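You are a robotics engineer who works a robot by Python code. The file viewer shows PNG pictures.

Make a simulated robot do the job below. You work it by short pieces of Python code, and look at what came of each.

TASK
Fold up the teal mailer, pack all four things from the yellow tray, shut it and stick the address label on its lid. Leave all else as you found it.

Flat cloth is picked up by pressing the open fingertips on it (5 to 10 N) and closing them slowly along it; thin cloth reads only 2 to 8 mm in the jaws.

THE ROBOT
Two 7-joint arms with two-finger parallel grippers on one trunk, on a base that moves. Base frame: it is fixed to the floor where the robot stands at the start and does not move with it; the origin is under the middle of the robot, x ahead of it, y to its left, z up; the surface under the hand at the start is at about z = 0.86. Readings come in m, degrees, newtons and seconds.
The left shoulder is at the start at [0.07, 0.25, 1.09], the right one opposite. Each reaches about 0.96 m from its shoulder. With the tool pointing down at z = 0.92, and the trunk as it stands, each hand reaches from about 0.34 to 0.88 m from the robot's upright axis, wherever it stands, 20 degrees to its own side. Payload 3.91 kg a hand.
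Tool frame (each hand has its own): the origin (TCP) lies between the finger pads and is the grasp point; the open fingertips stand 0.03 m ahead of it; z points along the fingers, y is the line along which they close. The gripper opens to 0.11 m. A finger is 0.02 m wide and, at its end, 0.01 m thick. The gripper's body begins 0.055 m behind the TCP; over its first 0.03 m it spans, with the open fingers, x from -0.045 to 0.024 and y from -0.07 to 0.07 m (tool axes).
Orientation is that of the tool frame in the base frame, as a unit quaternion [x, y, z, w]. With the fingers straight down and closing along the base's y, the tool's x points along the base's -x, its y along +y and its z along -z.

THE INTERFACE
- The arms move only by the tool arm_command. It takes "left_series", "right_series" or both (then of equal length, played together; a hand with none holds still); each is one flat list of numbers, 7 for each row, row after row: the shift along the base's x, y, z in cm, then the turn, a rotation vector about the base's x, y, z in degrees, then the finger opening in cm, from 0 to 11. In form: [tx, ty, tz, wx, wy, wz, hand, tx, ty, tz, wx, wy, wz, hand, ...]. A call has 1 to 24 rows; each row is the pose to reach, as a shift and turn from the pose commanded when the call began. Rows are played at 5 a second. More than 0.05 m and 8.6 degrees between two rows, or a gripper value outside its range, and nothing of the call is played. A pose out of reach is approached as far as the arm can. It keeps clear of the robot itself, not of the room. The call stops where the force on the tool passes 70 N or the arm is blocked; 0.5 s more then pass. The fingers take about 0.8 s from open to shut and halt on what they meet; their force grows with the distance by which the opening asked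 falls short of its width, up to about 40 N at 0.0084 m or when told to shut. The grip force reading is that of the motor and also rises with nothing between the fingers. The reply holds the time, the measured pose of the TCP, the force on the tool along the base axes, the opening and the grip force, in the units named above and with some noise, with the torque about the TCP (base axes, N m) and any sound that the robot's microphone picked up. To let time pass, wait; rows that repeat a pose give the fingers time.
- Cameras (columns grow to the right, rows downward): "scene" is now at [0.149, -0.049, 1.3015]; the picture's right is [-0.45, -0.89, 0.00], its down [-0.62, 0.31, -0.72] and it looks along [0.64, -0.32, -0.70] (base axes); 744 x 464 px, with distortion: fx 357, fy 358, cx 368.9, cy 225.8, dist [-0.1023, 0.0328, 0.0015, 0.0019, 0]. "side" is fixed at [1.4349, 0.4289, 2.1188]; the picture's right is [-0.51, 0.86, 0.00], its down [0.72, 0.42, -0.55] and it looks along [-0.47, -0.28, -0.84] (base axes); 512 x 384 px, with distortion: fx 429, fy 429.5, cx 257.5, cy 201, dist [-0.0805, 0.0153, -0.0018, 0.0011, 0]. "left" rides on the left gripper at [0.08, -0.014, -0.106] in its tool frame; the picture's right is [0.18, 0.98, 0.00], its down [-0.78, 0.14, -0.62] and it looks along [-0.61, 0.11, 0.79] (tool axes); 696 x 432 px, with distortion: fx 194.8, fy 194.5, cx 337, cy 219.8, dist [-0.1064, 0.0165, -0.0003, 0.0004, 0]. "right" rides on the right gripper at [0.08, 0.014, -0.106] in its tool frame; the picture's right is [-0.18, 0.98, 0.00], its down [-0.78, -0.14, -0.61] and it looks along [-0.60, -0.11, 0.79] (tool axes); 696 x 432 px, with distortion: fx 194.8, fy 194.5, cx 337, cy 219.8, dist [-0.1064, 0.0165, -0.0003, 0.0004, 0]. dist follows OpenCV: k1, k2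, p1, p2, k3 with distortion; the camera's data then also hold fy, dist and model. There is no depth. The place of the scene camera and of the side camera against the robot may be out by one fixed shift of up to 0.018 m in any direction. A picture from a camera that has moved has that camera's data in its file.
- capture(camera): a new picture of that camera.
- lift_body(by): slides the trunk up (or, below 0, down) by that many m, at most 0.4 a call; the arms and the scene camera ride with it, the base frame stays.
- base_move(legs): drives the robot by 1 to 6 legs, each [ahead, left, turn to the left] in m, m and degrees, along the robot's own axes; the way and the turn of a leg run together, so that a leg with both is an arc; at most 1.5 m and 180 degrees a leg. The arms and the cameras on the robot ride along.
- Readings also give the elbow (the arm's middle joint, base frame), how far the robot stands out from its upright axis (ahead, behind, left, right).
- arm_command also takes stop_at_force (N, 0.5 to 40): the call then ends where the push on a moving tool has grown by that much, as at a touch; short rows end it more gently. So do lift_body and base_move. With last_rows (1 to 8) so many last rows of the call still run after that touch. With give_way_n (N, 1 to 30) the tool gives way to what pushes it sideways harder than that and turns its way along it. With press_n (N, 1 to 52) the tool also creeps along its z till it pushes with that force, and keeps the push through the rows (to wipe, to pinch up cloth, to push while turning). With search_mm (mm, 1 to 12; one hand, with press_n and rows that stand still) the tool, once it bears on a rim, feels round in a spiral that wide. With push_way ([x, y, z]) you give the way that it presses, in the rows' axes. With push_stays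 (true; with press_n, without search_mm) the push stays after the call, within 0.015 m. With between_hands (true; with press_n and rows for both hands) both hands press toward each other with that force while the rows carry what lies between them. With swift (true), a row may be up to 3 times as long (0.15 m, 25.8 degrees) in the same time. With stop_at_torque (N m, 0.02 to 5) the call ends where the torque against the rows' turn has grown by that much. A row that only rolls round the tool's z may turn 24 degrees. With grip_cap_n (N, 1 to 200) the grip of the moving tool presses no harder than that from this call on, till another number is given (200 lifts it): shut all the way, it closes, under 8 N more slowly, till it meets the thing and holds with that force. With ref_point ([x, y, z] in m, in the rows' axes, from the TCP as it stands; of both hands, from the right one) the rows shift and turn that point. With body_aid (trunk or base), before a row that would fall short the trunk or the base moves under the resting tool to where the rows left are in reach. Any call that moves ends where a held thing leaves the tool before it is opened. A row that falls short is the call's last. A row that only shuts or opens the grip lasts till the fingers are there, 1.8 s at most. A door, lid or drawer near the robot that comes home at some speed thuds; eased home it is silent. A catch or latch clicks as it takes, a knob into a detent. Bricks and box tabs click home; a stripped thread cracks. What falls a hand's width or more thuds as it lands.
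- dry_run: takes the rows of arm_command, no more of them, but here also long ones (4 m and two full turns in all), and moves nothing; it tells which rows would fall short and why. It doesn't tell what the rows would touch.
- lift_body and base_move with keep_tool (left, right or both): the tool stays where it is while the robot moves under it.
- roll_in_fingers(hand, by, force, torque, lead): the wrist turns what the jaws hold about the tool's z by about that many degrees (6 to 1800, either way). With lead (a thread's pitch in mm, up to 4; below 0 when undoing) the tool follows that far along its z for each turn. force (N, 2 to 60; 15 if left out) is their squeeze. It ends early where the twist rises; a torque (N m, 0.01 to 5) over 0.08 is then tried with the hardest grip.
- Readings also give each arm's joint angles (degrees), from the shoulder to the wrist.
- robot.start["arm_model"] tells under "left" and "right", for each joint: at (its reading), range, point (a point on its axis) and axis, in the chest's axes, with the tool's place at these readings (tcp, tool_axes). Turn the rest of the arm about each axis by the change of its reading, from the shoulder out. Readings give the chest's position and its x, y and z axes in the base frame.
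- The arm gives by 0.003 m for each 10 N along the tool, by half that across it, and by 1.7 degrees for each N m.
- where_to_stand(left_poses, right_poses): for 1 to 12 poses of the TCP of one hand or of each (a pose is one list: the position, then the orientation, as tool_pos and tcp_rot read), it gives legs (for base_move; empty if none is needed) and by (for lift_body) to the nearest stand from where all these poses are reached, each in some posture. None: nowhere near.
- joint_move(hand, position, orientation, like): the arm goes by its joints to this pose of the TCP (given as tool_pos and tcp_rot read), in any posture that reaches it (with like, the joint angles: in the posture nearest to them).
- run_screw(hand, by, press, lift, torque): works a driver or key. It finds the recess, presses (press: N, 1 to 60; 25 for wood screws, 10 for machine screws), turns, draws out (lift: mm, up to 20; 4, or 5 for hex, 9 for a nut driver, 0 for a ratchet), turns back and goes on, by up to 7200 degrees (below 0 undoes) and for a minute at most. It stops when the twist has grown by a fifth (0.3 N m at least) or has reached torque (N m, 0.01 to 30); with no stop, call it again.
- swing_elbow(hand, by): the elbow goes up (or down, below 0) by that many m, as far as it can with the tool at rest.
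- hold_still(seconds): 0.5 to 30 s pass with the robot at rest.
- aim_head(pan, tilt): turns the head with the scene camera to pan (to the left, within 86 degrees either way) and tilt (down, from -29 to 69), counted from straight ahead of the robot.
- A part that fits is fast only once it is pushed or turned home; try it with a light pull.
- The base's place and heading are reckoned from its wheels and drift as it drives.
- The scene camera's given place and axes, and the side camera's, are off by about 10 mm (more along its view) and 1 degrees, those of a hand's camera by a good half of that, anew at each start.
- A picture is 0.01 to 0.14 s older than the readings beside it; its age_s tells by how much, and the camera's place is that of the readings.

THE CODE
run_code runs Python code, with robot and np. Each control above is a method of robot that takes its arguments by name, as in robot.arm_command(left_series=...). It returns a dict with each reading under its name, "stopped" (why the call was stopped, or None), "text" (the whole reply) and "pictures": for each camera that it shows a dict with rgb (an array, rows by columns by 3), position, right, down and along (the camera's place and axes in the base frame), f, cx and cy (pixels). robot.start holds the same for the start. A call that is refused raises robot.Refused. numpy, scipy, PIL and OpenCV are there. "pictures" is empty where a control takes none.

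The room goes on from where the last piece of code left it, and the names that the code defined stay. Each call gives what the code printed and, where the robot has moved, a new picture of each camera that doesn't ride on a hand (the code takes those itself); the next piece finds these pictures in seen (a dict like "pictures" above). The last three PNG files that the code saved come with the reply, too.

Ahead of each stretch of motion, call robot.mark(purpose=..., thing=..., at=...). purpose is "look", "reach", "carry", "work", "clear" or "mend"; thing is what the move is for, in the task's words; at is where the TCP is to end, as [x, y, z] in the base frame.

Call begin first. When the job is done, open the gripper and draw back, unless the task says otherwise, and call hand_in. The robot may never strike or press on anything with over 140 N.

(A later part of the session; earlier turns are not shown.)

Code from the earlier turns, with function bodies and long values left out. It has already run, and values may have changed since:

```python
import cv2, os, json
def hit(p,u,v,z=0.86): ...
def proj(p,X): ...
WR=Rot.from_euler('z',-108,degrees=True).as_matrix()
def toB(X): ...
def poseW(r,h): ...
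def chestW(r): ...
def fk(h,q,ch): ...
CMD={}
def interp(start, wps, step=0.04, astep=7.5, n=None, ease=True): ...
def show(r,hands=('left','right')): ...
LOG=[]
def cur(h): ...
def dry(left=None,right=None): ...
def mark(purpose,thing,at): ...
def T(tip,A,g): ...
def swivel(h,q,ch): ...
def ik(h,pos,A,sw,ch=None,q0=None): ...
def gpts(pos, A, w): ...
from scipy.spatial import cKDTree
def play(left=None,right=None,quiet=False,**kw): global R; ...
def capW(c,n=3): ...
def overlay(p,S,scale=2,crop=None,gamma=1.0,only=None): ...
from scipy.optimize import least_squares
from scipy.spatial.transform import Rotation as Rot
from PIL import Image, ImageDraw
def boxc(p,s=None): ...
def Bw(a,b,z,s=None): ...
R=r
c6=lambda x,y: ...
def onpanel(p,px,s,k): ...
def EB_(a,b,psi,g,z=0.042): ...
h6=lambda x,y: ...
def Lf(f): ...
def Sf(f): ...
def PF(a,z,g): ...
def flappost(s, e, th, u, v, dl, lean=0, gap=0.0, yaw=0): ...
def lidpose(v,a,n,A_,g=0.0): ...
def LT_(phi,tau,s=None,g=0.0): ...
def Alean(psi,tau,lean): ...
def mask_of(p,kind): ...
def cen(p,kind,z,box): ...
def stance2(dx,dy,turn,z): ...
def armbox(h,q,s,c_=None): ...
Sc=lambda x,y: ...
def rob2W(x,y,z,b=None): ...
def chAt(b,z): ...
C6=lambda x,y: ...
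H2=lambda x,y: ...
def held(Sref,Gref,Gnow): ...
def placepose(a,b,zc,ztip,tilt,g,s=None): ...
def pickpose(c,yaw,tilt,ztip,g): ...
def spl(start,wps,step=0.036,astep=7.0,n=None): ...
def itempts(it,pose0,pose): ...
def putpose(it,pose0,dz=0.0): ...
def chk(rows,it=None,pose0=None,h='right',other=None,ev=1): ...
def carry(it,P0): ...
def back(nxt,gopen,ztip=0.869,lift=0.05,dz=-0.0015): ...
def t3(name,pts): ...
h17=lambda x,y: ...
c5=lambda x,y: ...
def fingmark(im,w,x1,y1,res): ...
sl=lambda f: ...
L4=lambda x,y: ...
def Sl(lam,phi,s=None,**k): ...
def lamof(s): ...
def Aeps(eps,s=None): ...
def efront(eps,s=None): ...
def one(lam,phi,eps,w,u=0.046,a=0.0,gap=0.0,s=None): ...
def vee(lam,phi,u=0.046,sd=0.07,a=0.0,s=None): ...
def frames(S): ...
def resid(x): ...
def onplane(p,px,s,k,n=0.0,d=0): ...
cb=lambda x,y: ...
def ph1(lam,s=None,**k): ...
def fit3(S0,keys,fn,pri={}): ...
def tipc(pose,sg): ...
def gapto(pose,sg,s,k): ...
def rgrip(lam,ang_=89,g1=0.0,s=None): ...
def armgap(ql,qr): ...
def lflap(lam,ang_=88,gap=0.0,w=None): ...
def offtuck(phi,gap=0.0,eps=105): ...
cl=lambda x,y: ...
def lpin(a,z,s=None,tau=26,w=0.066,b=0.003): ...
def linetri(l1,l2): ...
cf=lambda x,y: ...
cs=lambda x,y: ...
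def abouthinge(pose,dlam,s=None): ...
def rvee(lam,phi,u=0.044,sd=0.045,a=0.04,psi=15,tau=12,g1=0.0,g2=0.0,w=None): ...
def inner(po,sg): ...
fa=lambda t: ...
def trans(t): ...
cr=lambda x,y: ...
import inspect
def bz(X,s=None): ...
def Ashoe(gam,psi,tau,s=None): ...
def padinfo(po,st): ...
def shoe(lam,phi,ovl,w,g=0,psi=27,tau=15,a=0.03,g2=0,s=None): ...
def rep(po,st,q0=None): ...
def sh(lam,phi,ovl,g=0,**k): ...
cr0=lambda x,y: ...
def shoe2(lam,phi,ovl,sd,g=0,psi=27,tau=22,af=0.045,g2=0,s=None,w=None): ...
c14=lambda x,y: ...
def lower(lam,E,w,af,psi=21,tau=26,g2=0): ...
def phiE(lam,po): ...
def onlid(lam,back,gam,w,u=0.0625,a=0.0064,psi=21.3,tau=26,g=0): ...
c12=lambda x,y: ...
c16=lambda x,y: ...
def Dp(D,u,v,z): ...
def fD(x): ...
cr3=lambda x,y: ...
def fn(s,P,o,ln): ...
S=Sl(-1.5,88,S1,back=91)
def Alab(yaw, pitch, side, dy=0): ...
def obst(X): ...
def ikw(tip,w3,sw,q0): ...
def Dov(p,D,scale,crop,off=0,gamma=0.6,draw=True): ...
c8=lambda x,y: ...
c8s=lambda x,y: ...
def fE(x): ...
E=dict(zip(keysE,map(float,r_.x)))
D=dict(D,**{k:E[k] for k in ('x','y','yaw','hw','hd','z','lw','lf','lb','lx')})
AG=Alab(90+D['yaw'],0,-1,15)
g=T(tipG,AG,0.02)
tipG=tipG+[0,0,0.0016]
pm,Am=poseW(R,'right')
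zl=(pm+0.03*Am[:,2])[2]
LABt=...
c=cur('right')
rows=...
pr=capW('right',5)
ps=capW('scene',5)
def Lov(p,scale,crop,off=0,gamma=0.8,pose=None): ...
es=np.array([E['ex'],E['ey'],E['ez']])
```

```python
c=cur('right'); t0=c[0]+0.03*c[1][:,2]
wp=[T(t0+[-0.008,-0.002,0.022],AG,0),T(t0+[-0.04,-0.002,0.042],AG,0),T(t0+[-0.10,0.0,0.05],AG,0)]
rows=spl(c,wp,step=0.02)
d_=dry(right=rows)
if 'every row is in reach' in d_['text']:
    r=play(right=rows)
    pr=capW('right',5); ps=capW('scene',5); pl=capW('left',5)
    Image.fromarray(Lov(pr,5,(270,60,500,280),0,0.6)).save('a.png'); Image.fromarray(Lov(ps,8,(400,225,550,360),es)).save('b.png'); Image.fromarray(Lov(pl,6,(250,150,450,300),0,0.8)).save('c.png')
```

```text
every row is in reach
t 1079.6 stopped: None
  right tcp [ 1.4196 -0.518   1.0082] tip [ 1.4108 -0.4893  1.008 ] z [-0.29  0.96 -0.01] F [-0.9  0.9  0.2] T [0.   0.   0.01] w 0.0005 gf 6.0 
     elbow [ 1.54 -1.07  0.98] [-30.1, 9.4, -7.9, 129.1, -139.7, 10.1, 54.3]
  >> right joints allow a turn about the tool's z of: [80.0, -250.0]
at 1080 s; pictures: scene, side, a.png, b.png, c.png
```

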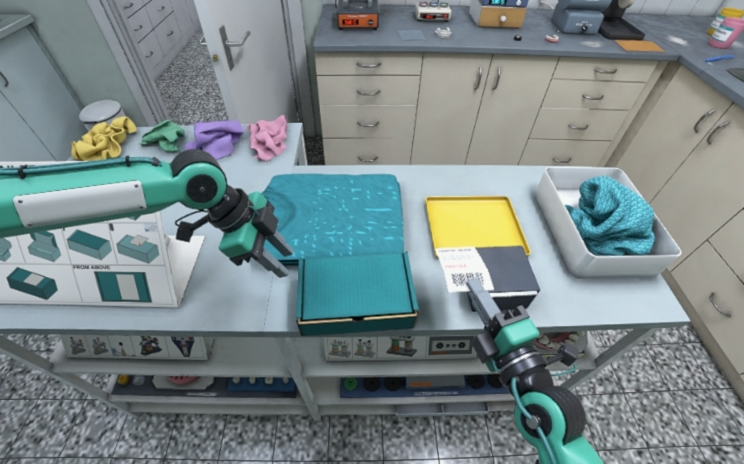

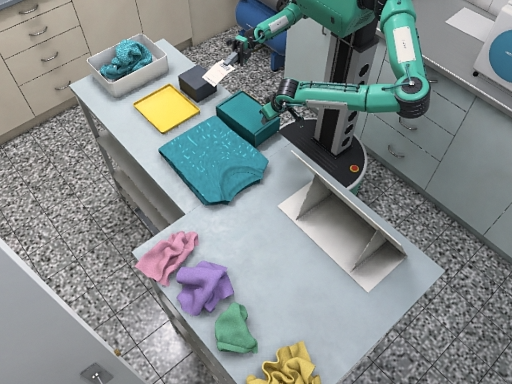

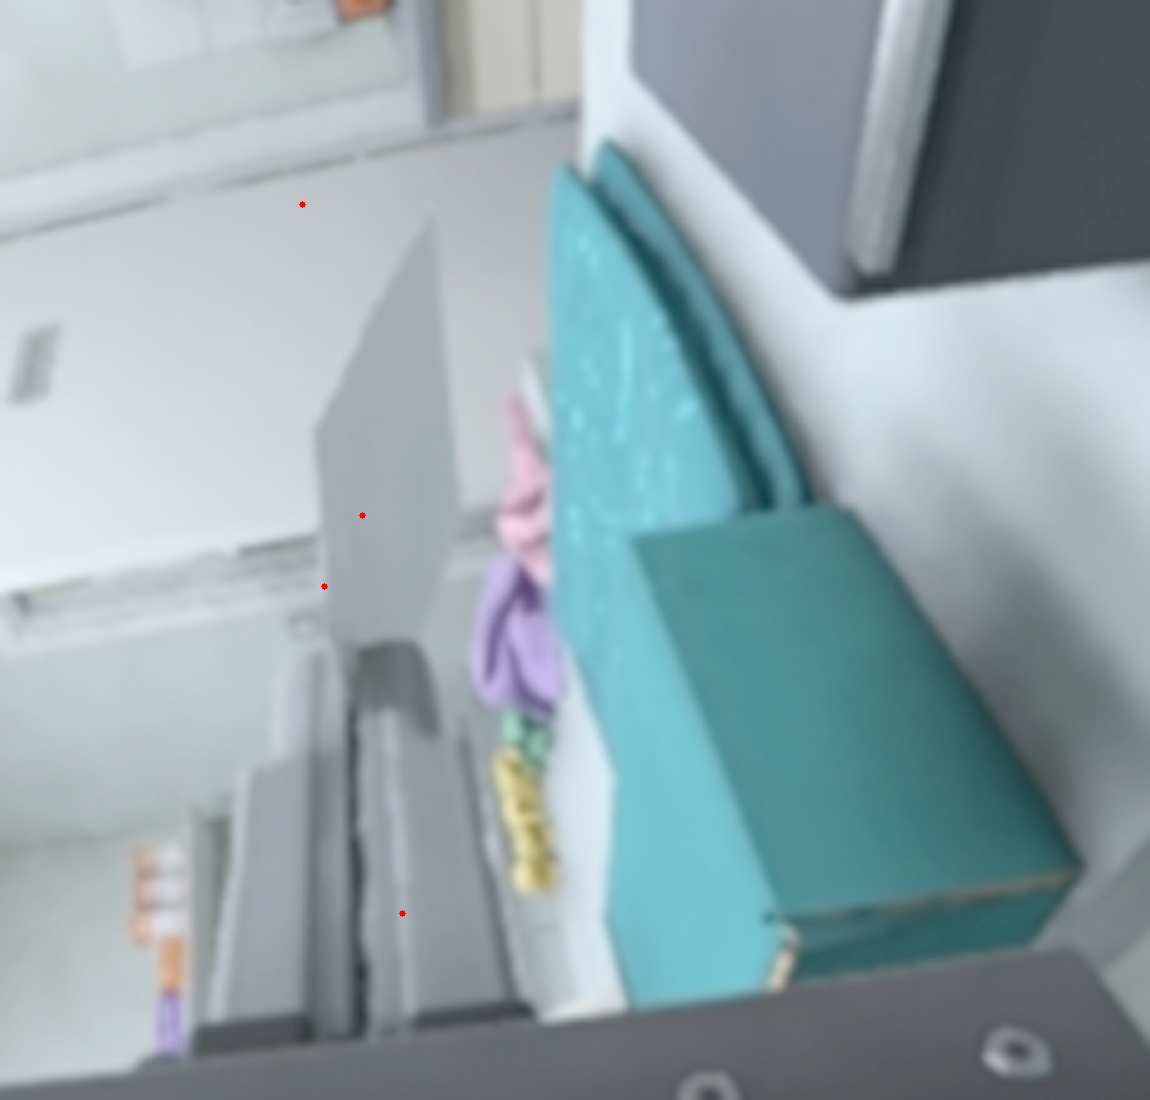

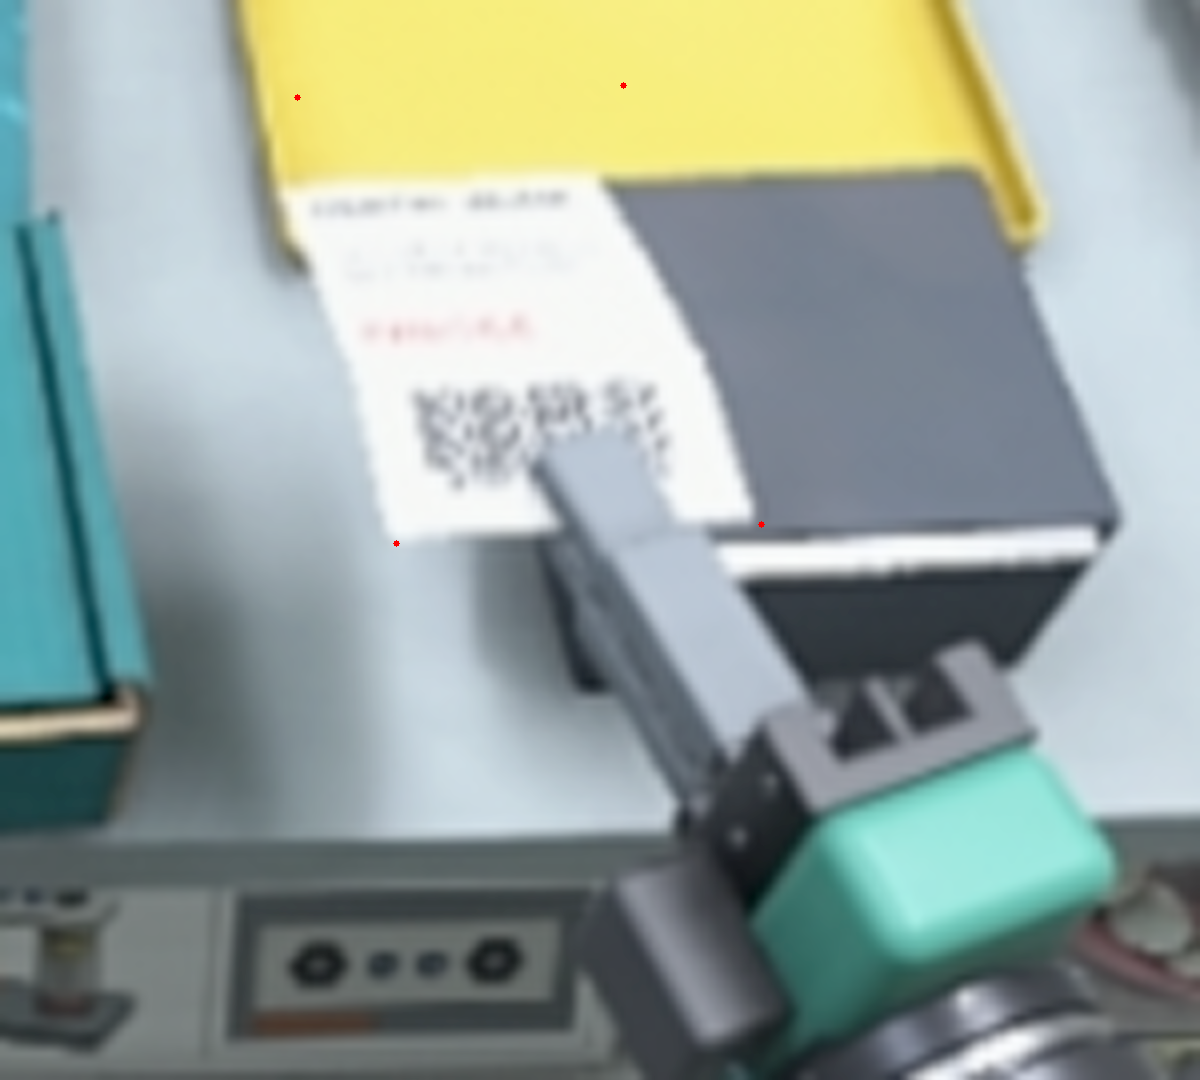

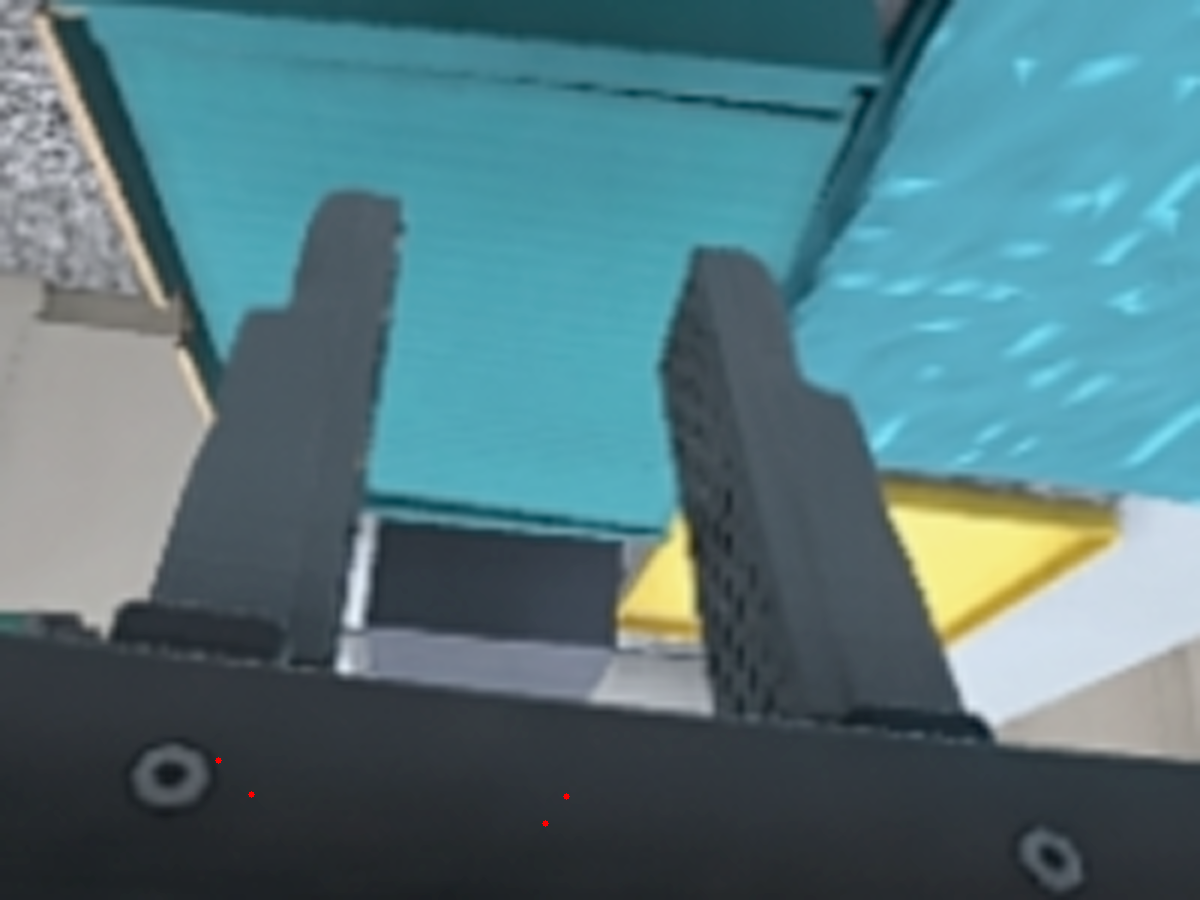

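```python
pm,Am=poseW(R,'right')
c5=lambda x,y:(270+(x+.5)/5-.5,60+(y+.5)/5-.5); c8b=lambda x,y:(400+(x+.5)/8-.5,225+(y+.5)/8-.5)
LLEN=D['lb']-D['lf']; LHW=D['lw']
def labpts(x,pose=None):
    # x: front centre (tool x,z), yaw, kink distance, kink angle, second kink angle ; returns left/right edge points at front,kink,mid,far
    fx,fz,yw,s1,k1,k2=x; yw=np.radians(yw); v=np.array([np.sin(yw),0,np.cos(yw)]); u=np.array([np.cos(yw),0,-np.sin(yw)]); dn=np.array([0,1.,0])
    p0=np.array([fx,0,fz]); p1=p0+s1*v; h=(LLEN-s1)/2; a1,a2=np.radians([k1,k1+k2]); p2=p1+h*(v*np.cos(a1)+dn*np.sin(a1)); p3=p2+h*(v*np.cos(a2)+dn*np.sin(a2))
    X=np.array([[p-u*LHW,p+u*LHW] for p in (p0,p1,p2,p3)])
    return X if pose is None else X@pose[1].T+pose[0]
print(Am[:,1])
def fL(x):
    X=labpts(x[:6],(pm,Am)); out=[]; e=es+np.r_[x[6:8],0]
    def o(p,X,px,off=0,wt=1): out.extend((proj(p,X+off)[0]-np.array(px))*wt)
    o(ps,X[0,0],c8b(390,545),e); o(ps,X[0,1],c8b(757,521),e); o(ps,X[3,0],c8b(277,187),e); o(ps,X[3,1],c8b(598,174),e); o(ps,X[1,1],c8b(708,368),e,.3)
    o(pr,X[3,1],c5(433,214)); o(pr,X[1,1],c5(314,432),0,.7); o(pr,X[3,0],c5(462,520),0,.5)
    out+=[x[6]/0.001,x[7]/0.001,(x[5]-3)/4]
    return np.array(out)
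x0=np.r_[(LABt[0,0]+LABt[1,0])/2,(LABt[0,2]+LABt[1,2])/2,15,0.038,18,3,0,0]
r_=least_squares(fL,x0,x_scale=[.002,.002,2,.005,3,3,.001,.001]); XL=r_.x[:6]; print(x0.round(4),r_.x.round(4),r_.fun.round(1)); print(labpts(XL).round(4))
print(labpts(XL,(pm,Am)).round(4))
```

```text
[-0.0001 -0.0063 -1.    ]
[-0.0048  0.0155 15.      0.038  18.      3.      0.      0.    ] [-0.0077  0.0146 14.5186  0.0389 17.3409  3.2475  0.0009  0.0003] [-0.   0.7 -0.3  0.9 -0.5 -0.3 -0.8 -0.6 -0.2  0.   0.1 -1.1  0.5 -0.1
  0.3  0.5  0.9  0.3  0.1]
[[[-0.0447  0.      0.0242]
  [ 0.0294  0.      0.005 ]]

 [[-0.035   0.      0.0619]
  [ 0.0391  0.      0.0427]]

 [[-0.0257  0.0115  0.0976]
  [ 0.0484  0.0115  0.0784]]

 [[-0.0167  0.0251  0.1327]
  [ 0.0575  0.0251  0.1135]]]
[[[ 1.3698 -0.508   1.0081]
  [ 1.4463 -0.5045  1.0081]]

 [[ 1.368  -0.4691  1.0079]
  [ 1.4445 -0.4656  1.0079]]

 [[ 1.3664 -0.4323  0.9961]
  [ 1.4429 -0.4288  0.9961]]

 [[ 1.3647 -0.3962  0.9823]
  [ 1.4412 -0.3928  0.9823]]]
at 1080 s; pictures: none, as the robot has not moved
```

```python
Image.fromarray(overlay(ps,None,8,(280,235,440,350),0.8)).save('a.png')
def handfor(far,pitch,k1,k2=None,s=None,roll=0):
    # pose so that the label's far-edge centre is at 'far' (W) and its long axis runs along the box's b
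    s=s or S; x=XL.copy(); x[4]=k1; x[5]=XL[5] if k2 is None else k2
    A=Alab(90+s['yaw'],pitch,-1,XL[2]); X=labpts(x); return (np.array(far)-A@X[3].mean(0),A,0.0)
far=Bw(0.022,0.0595,0.0705)
hov=handfor(far+[0,0,0.012],0,XL[4]); td=handfor(far,0,XL[4]); fin=handfor(far,12,-8,0)
for w_ in (hov,td,fin):
    tp=w_[0]+0.03*w_[1][:,2]; print(boxc(tp).round(4),w_[1][:,2].round(2),[ik('right',w_[0],w_[1],sw,q0=[40,30,-100,116,-50,-70,15])[0].round(0) for sw in (-40,-15)])
c=cur('right')
rows=spl(c,[(hov[0]+[0.06,0,0.018],hov[1],0),hov],step=0.03)
dry(right=rows+[td]+interp(td,[fin],n=3))
print(swivel('right',np.array(R['right_joint angles'],float),chestW(R)))
```

```text
[ 0.0256 -0.0357  0.1076] [-0.31  0.95  0.  ] [array([ 24.,  31., -85., 115., -65., -64.,   4.]), array([  47.,   28., -111.,  115.,  -56.,  -83.,   15.])]
[ 0.0256 -0.0357  0.0956] [-0.31  0.95  0.  ] [array([ 24.,  31., -85., 113., -66., -64.,   6.]), array([  47.,   28., -112.,  113.,  -57.,  -83.,   16.])]
[ 0.0256 -0.0393  0.0805] [-0.31  0.93 -0.2 ] [array([ 25.,  32., -84., 118., -50., -65.,  -1.]), array([  48.,   29., -111.,  118.,  -43.,  -81.,   15.])]
right hand would fall short: row 10, 11, 12 (row 10: the arm would meet the robot's body; short by 0.002 m and 3.0 degrees; another posture of the arm reaches the last pose; with body_aid the robot looks for a place from which the rows are in reach)
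-81.46747271207329
at 1080 s; pictures: scene, side, a.png
```

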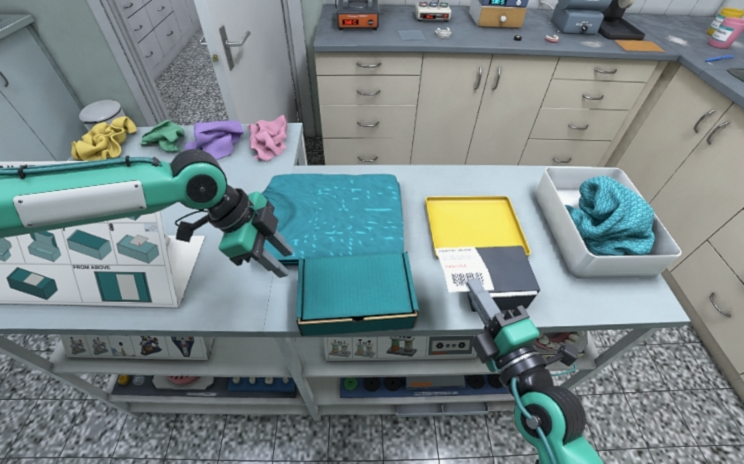

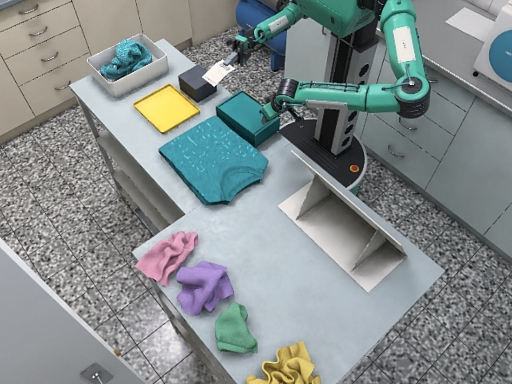

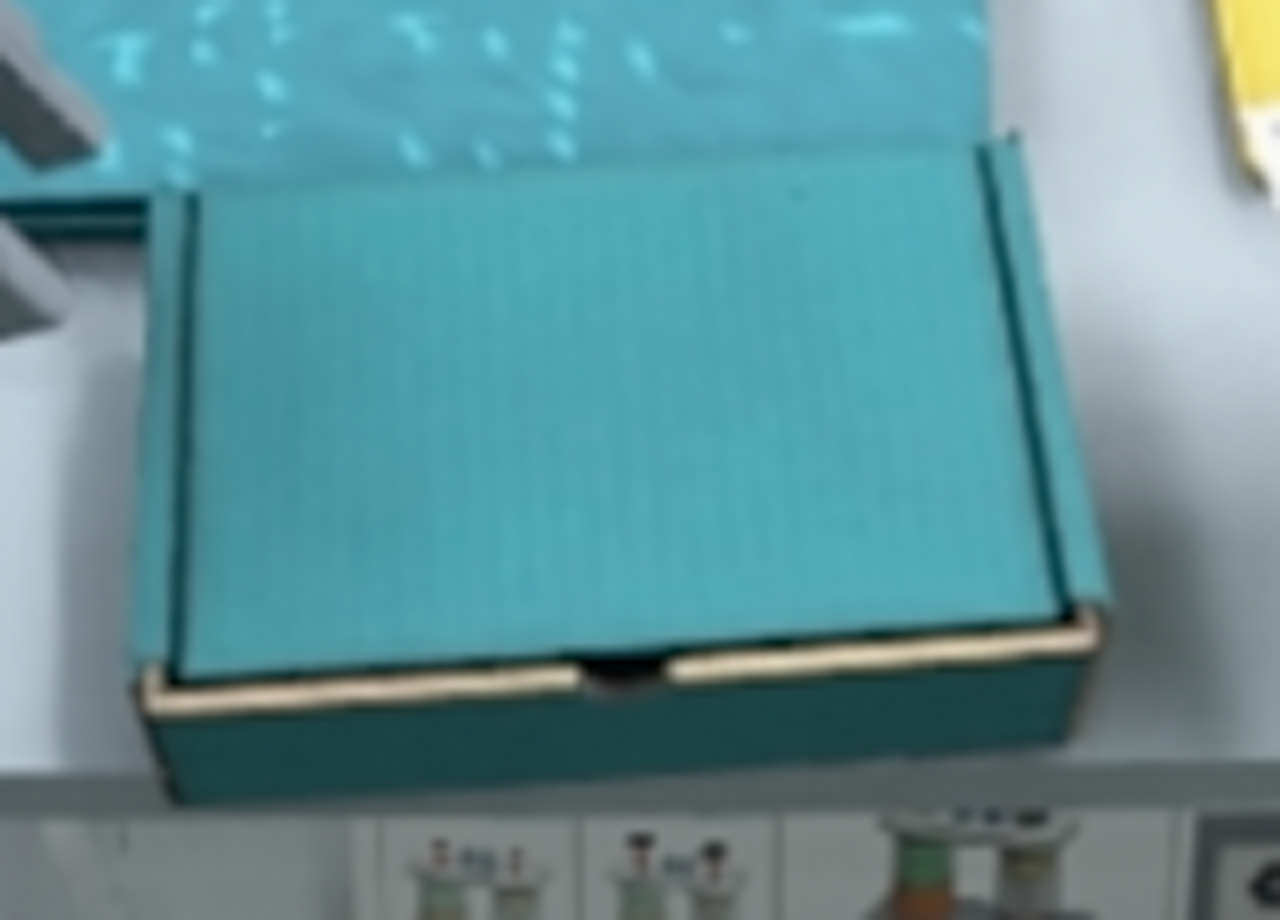

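```python
q=np.array(R['right_joint angles'],float); c=cur('right')
for sw in range(-80,1,10):
    q,e=ik('right',c[0],c[1],sw,q0=q); print(sw,q.round(0),round(e,3),fk('right',q,chestW(R))[0][3].round(3))
c8c=lambda x,y:(280+(x+.5)/8-.5,235+(y+.5)/8-.5)
for nm,qq,z in (('lid BL',(200,197),0.0695),('lid BR',(975,146),0.0695),('lid FL',(184,678),0.066),('lid FR',(1058,617),0.066),('wall FL',(138,706),.068),('wall FR',(1104,640),.068)):
    print(nm,boxc(hit(ps,*c8c(*qq),S['z']+z+es[2])-es).round(4))
```

```text
-80 [ -30.   10.   -8.  129. -144.   10.   59.] 0.0 [ 1.551 -1.061  0.978]
-70 [ -29.   14.  -10.  129. -164.    8.   81.] 0.016 [ 1.574 -1.056  0.981]
-60 [ -29.   14.  -10.  129. -164.    8.   81.] 0.042 [ 1.575 -1.055  0.981]
-50 [ -29.   14.  -10.  129. -164.    8.   81.] 0.068 [ 1.576 -1.055  0.981]
-40 [ -29.   14.  -10.  129. -164.    8.   82.] 0.095 [ 1.577 -1.055  0.981]
-30 [ -29.   15.  -11.  129. -164.    8.   82.] 0.121 [ 1.578 -1.055  0.981]
-20 [ -29.   15.  -11.  129. -164.    8.   82.] 0.147 [ 1.579 -1.054  0.981]
-10 [ -29.   15.  -11.  129. -164.    8.   82.] 0.174 [ 1.58  -1.054  0.981]
0 [ -29.   15.  -11.  129. -164.    8.   82.] 0.2 [ 1.581 -1.054  0.982]
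lid BL [-0.0971  0.063   0.0695]
lid BR [0.0979 0.0642 0.0695]
lid FL [-0.0973 -0.0651  0.066 ]
lid FR [ 0.0991 -0.0648  0.066 ]
wall FL [-0.1069 -0.0722  0.068 ]
wall FR [ 0.1082 -0.0722  0.068 ]
at 1080 s; pictures: none, as the robot has not moved
```

```python
far=Bw(0.0225,0.058,0.0705)
hov=handfor(far+[0,0,0.022],0,XL[4]); ch=chestW(R); qa=np.array(R['right_joint angles'],float); ql=np.array(R['left_joint angles'],float)
lp=gpts(*poseW(R,'left'),R['left_width']); TL_=cKDTree(lp)
for sw in (-45,-30):
    qb,e=ik('right',hov[0],hov[1],sw,q0=[24,31,-85,115,-65,-64,4]); print(sw,qb.round(0),e)
    for f in np.linspace(0,1,9):
        q=qa+(qb-qa)*f; pts,tcp,A=fk('right',q,ch); LP=labpts(XL,(tcp,A)).reshape(-1,3)
        print(round(f,2),(tcp+0.03*A[:,2]).round(3),A[:,2].round(2),A[:,1].round(2),obst(gpts(tcp,A,0.0)),obst(LP),'left',round(TL_.query(LP)[0].min(),3),pts[3].round(2))
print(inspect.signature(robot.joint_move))
```

```text
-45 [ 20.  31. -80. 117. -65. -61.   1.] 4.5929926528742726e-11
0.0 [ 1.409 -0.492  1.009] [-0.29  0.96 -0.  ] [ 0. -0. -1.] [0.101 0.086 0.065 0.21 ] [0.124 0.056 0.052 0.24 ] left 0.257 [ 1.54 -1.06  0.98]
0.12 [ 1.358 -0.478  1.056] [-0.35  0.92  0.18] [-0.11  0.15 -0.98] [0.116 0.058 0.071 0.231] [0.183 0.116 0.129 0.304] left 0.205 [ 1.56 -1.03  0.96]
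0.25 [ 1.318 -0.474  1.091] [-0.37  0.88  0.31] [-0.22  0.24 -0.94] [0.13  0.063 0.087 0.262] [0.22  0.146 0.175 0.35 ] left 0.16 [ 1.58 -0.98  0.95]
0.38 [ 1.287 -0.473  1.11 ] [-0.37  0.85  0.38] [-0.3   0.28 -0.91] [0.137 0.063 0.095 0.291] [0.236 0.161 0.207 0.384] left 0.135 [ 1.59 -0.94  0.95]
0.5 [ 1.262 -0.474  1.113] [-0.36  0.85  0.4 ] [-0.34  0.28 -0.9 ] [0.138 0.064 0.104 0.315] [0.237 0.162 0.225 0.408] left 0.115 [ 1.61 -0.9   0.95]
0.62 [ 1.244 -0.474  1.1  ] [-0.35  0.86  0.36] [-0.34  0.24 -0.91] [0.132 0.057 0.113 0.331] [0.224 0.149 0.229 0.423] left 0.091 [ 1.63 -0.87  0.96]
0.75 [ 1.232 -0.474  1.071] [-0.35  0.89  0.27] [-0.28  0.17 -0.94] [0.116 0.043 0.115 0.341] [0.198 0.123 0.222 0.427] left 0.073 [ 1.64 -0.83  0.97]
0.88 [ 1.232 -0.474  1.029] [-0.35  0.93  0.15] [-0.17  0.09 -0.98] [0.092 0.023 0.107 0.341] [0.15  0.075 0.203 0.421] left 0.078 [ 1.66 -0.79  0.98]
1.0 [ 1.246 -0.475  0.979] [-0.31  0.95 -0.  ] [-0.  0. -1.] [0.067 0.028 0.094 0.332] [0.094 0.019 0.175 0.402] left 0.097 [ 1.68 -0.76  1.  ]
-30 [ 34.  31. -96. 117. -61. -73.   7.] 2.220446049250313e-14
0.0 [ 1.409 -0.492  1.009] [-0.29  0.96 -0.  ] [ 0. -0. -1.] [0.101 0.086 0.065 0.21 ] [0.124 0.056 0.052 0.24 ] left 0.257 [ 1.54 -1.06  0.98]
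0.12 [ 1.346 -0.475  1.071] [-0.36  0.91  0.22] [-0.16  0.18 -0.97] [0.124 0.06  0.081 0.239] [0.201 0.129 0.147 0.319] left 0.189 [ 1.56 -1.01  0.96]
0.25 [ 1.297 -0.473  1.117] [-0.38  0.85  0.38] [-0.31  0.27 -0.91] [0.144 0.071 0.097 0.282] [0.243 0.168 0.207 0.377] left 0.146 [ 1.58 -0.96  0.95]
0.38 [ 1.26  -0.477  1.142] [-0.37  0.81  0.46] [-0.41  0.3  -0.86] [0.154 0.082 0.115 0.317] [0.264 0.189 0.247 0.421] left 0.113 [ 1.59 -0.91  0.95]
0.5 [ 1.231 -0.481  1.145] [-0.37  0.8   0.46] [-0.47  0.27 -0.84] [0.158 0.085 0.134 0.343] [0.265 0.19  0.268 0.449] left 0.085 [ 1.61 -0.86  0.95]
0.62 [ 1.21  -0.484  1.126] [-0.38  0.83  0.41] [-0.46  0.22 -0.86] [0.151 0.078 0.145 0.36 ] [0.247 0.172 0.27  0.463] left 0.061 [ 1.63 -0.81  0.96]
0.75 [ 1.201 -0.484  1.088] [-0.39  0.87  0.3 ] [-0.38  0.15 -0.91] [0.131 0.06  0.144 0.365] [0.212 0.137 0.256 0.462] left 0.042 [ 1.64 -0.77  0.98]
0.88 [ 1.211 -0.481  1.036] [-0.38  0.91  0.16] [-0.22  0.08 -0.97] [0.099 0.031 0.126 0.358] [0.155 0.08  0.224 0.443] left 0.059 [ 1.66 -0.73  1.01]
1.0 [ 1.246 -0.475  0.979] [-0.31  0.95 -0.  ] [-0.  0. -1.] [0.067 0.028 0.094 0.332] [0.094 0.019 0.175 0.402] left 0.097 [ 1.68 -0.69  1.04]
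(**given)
at 1080 s; pictures: none, as the robot has not moved
```

```python
fin=handfor(far,12,-8,0)
for sw in (-60,-75,-90,-105):
    qb,e=ik('right',hov[0],hov[1],sw,q0=[10,31,-65,115,-65,-44,0]); qf,ef=ik('right',fin[0],fin[1],sw,q0=qb)
    P=np.array([fk('right',qa+(qb-qa)*f,ch)[1] for f in np.linspace(0,1,9)]); Z=np.array([fk('right',qa+(qb-qa)*f,ch)[2][2,2] for f in np.linspace(0,1,9)])
    print(sw,qb.round(0),round(e,2),fk('right',qb,ch)[0][3].round(2),'fin',qf.round(0),'zmax',P[:,2].max().round(3),'tilt',Z.max().round(2))
c=cur('right'); t0=c[0]+0.03*c[1][:,2]; th=hov[0]+0.03*hov[1][:,2]
for pit,dyaw in ((-8,-6),(-14,-10),(0,-15),(0,0)):
    Am_=Alab(90+S['yaw']+dyaw,pit,-1,XL[2])
    rows=spl(c,[T(t0*0.6+th*0.4+[0,0,0.004],Am_,0),hov],step=0.03)
    td=handfor(far,0,XL[4]); print(pit,dyaw,len(rows),end=' '); dry(right=rows+[td]+interp(td,[fin],n=3))
```

```text
-60 [  6.  27. -64. 117. -69. -49.  -6.] 0.0 [ 1.65 -0.84  0.97] fin [  7.  27. -64. 118. -53. -51. -14.] zmax 1.073 tilt 0.32
-75 [ -5.  21. -51. 117. -71. -36. -12.] 0.0 [ 1.61 -0.9   0.95] fin [ -5.  21. -51. 118. -52. -41. -25.] zmax 1.048 tilt 0.25
-90 [-14.  12. -40. 117. -70. -24. -21.] 0.0 [ 1.55 -0.96  0.94] fin [-14.  12. -40. 118. -46. -30. -40.] zmax 1.028 tilt 0.18
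-105 [-21.   2. -31. 117. -60. -12. -39.] 0.0 [ 1.49 -1.01  0.95] fin [-21.   2. -31. 118. -32. -22. -64.] zmax 1.013 tilt 0.12
-8 -6 8 right hand would fall short: row 11, 12 (row 11: the arm would meet the robot's body; short by 0.004 m and 6.0 degrees; another posture of the arm reaches the last pose; with body_aid the robot looks for a place from which the rows are in reach)
-14 -10 8 right hand would fall short: row 11, 12 (row 11: the arm would meet the robot's body; short by 0.004 m and 6.0 degrees; another posture of the arm reaches the last pose; with body_aid the robot looks for a place from which the rows are in reach)
0 -15 8 right hand would fall short: row 2, 3, 4, 5, 6, 7, 11, 12 (row 2: the arm would meet the robot's body; short by 0.004 m and 1.0 degrees; another posture of the arm reaches the last pose; with body_aid the robot looks for a place from which the rows are in reach)
0 0 8 right hand would fall short: row 11, 12 (row 11: the arm would meet the robot's body; short by 0.005 m and 6.0 degrees; another posture of the arm reaches the last pose; with body_aid the robot looks for a place from which the rows are in reach)
at 1080 s; pictures: scene, side
```

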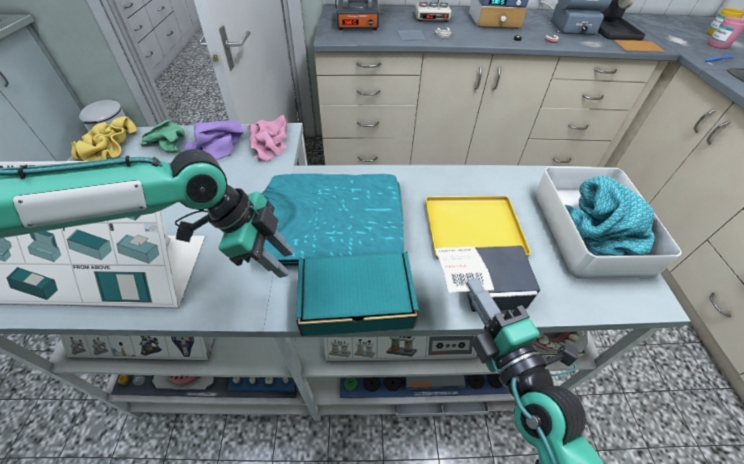

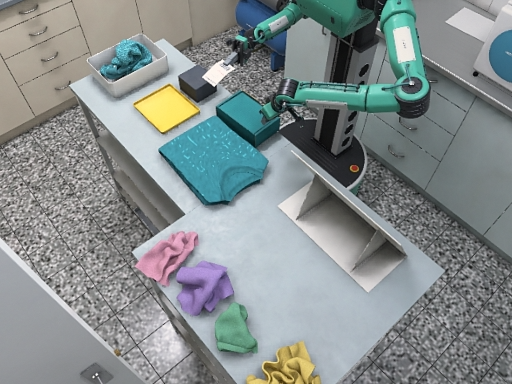

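```python
qb,e=ik('right',hov[0],hov[1],-72,q0=[10,31,-65,115,-65,-44,0])
mark('carry','address label',fin[0])
r=robot.joint_move(hand='right',position=[float(x) for x in toB(hov[0])],orientation=[float(x) for x in Rot.from_matrix(WR@hov[1]).as_quat()],like=[float(x) for x in qb])
R=r; LOG.append(r); CMD['right']=(hov[0].copy(),hov[1].copy()); show(r)
pr=capW('right',5); ps=capW('scene',5); pl=capW('left',5)
def Lov(p,scale,crop,off=0,gamma=0.8,x=None,target=True):
    im=overlay(p,None,scale,crop,gamma); X=labpts(XL if x is None else x,poseW(R,'right')).reshape(-1,3)
    Tg=np.array([Bw(0.0225+u*LHW,v*LLEN/2,0.068+v*0.002) for u in (-1,1) for v in (-1,1)])
    for XX,col in ((X,(255,0,0)),(Tg,(255,255,0))):
        for u,v in proj(p,XX+off): cv2.circle(im,(int((u-crop[0]+.5)*scale),int((v-crop[1]+.5)*scale)),3,col,-1)
    return im
Image.fromarray(Lov(pr,5,(270,60,500,280),0,0.6)).save('a.png'); Image.fromarray(Lov(ps,8,(280,225,440,360),es)).save('b.png'); Image.fromarray(Lov(pl,6,(250,140,450,290),0,0.8)).save('c.png')
td=handfor(far,0,XL[4]); dry(right=[td]+interp(td,[fin],n=3))
```

```text
Traceback (most recent call last):
  File "code529", line 3, in <module>
    r=robot.joint_move(hand='right',position=[float(x) for x in toB(hov[0])],orientation=[float(x) for x in Rot.from_matrix(WR@hov[1]).as_quat()],like=[float(x) for x in qb])
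Refused: it found no way there; nothing moved
at 1080 s; pictures: scene, side
```

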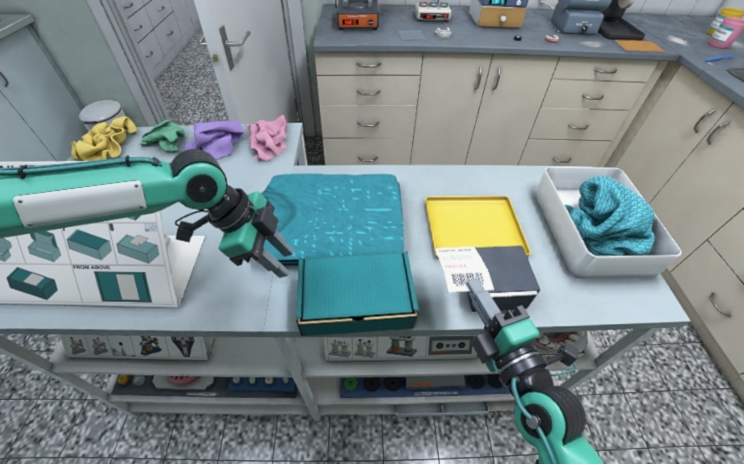

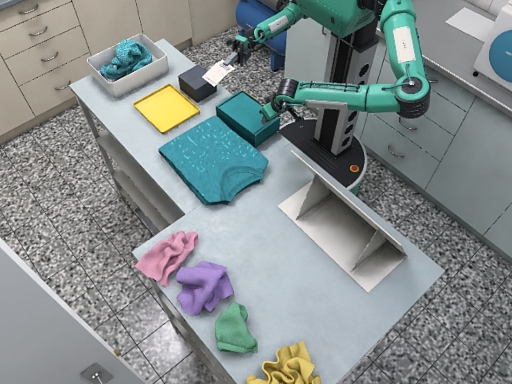

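```python
def jm(po,sw,q0):
    global R
    qb,e=ik('right',po[0],po[1],sw,q0=q0)
    try: r=robot.joint_move(hand='right',position=[float(x) for x in toB(po[0])],orientation=[float(x) for x in Rot.from_matrix(WR@po[1]).as_quat()],like=[float(x) for x in qb])
    except robot.Refused as ex: print('refused',sw,po[0].round(3),ex); return None
    R=r; LOG.append(r); CMD['right']=(po[0].copy(),po[1].copy()); show(r); return r
def Lov(p,scale,crop,off=0,gamma=0.8,x=None,target=True):
    im=overlay(p,None,scale,crop,gamma); X=labpts(XL if x is None else x,poseW(R,'right')).reshape(-1,3)
    Tg=np.array([Bw(0.0225+u*LHW,v*LLEN/2,0.068+v*0.002) for u in (-1,1) for v in (-1,1)])
    for XX,col in ((X,(255,0,0)),(Tg,(255,255,0))):
        for u,v in proj(p,XX+off): cv2.circle(im,(int((u-crop[0]+.5)*scale),int((v-crop[1]+.5)*scale)),3,col,-1)
    return im
print(toB(poseW(R,'right')[0]),Rot.from_matrix(WR@poseW(R,'right')[1]).as_quat(),R['right_tool_pos'],R['right_tcp_rot'])
r=None
for d,sw in (((0,0,0),-58),((0,0,0.015),-65),((0.04,0,0.02),-60),((0,0,0.01),-42)):
    r=jm((hov[0]+np.array(d),hov[1],0),sw,[10,31,-65,115,-65,-44,0])
    if r: break
if r:
    pr=capW('right',5); ps=capW('scene',5); pl=capW('left',5)
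    Image.fromarray(Lov(pr,5,(270,60,500,280),0,0.6)).save('a.png'); Image.fromarray(Lov(ps,8,(280,225,440,360),es)).save('b.png'); Image.fromarray(Lov(pl,6,(250,140,450,290),0,0.8)).save('c.png')
    td=handfor(far,0,XL[4]); dry(right=[td]+interp(td,[fin],n=3))
```

```text
[ 0.2734 -0.3745  1.0082] [-0.497  0.506 -0.502  0.495] [0.2734, -0.3745, 1.0082] [-0.497, 0.506, -0.502, 0.495]
refused -58 [ 1.255 -0.504  0.979] it found no way there; nothing moved
refused -65 [ 1.255 -0.504  0.994] it found no way there; nothing moved
refused -60 [ 1.295 -0.504  0.999] it found no way there; nothing moved
refused -42 [ 1.255 -0.504  0.989] it found no way there; nothing moved
at 1080 s; pictures: scene, side
```

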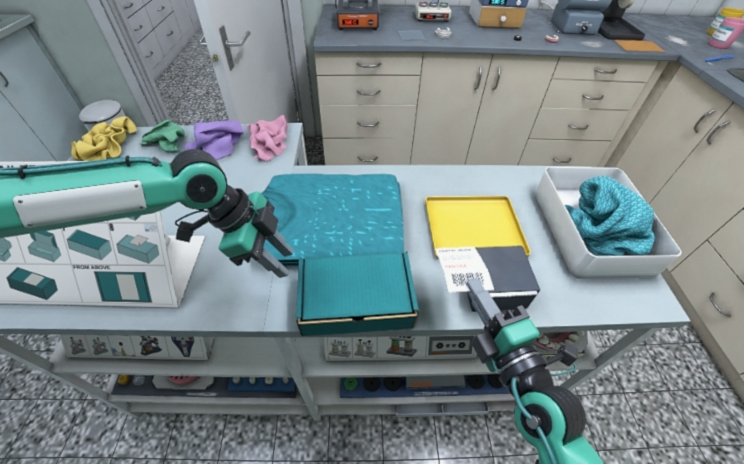

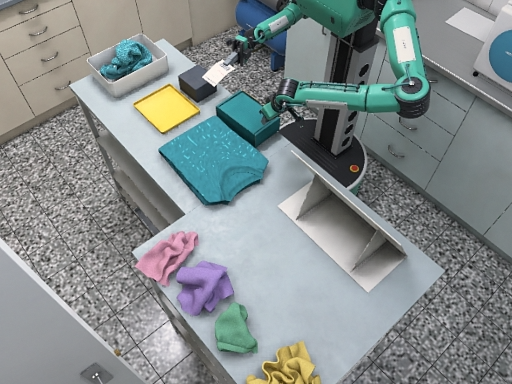

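```python
c=cur('right'); t0=c[0]+0.03*c[1][:,2]
hov=handfor(far+[0,0,0.028],-11,XL[4]); th=hov[0]+0.03*hov[1][:,2]; print(th,boxc(th))
Am_=Alab(90+S['yaw']-4,-12,-1,XL[2])
rows=spl(c,[T(t0*0.55+th*0.45+[0,0,0.008],Am_,0),hov],step=0.028)
print(np.array([obst(gpts(*w_)) for w_ in rows]).min(0),np.array([obst(labpts(XL,w_).reshape(-1,3)) for w_ in rows]).min(0))
d_=dry(right=rows)
if 'every row is in reach' in d_['text']:
    mark('carry','address label',fin[0])
    r=play(right=rows)
    pr=capW('right',5); ps=capW('scene',5); pl=capW('left',5)
    Image.fromarray(Lov(pr,5,(270,60,500,280),0,0.6)).save('a.png'); Image.fromarray(Lov(ps,8,(280,225,440,360),es)).save('b.png'); Image.fromarray(Lov(pl,6,(250,140,450,290),0,0.8)).save('c.png')
    td=handfor(far,0,XL[4]); dry(right=interp(hov,[td,fin],n=6))
```

```text
[ 1.246  -0.4781  0.9662] [ 0.0261 -0.0403  0.105 ]
[0.041 0.007 0.059 0.215] [0.1   0.025 0.056 0.249]
every row is in reach
t 1082.5 stopped: None
  right tcp [ 1.2552 -0.5056  0.9601] tip [ 1.2458 -0.4776  0.9655] z [-0.31  0.93  0.18] F [-0.2  0.2  0.2] T [-0.03  0.   -0.03] w 0.0005 gf 5.7 
     elbow [ 1.5  -1.    0.95] [-19.8, 5.0, -32.1, 109.0, -138.6, -16.5, 38.1]
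  >> right joints allow a turn about the tool's z of: [160.0, -230.0]
every row is in reach
at 1083 s; pictures: scene, side, a.png, b.png, c.png
```

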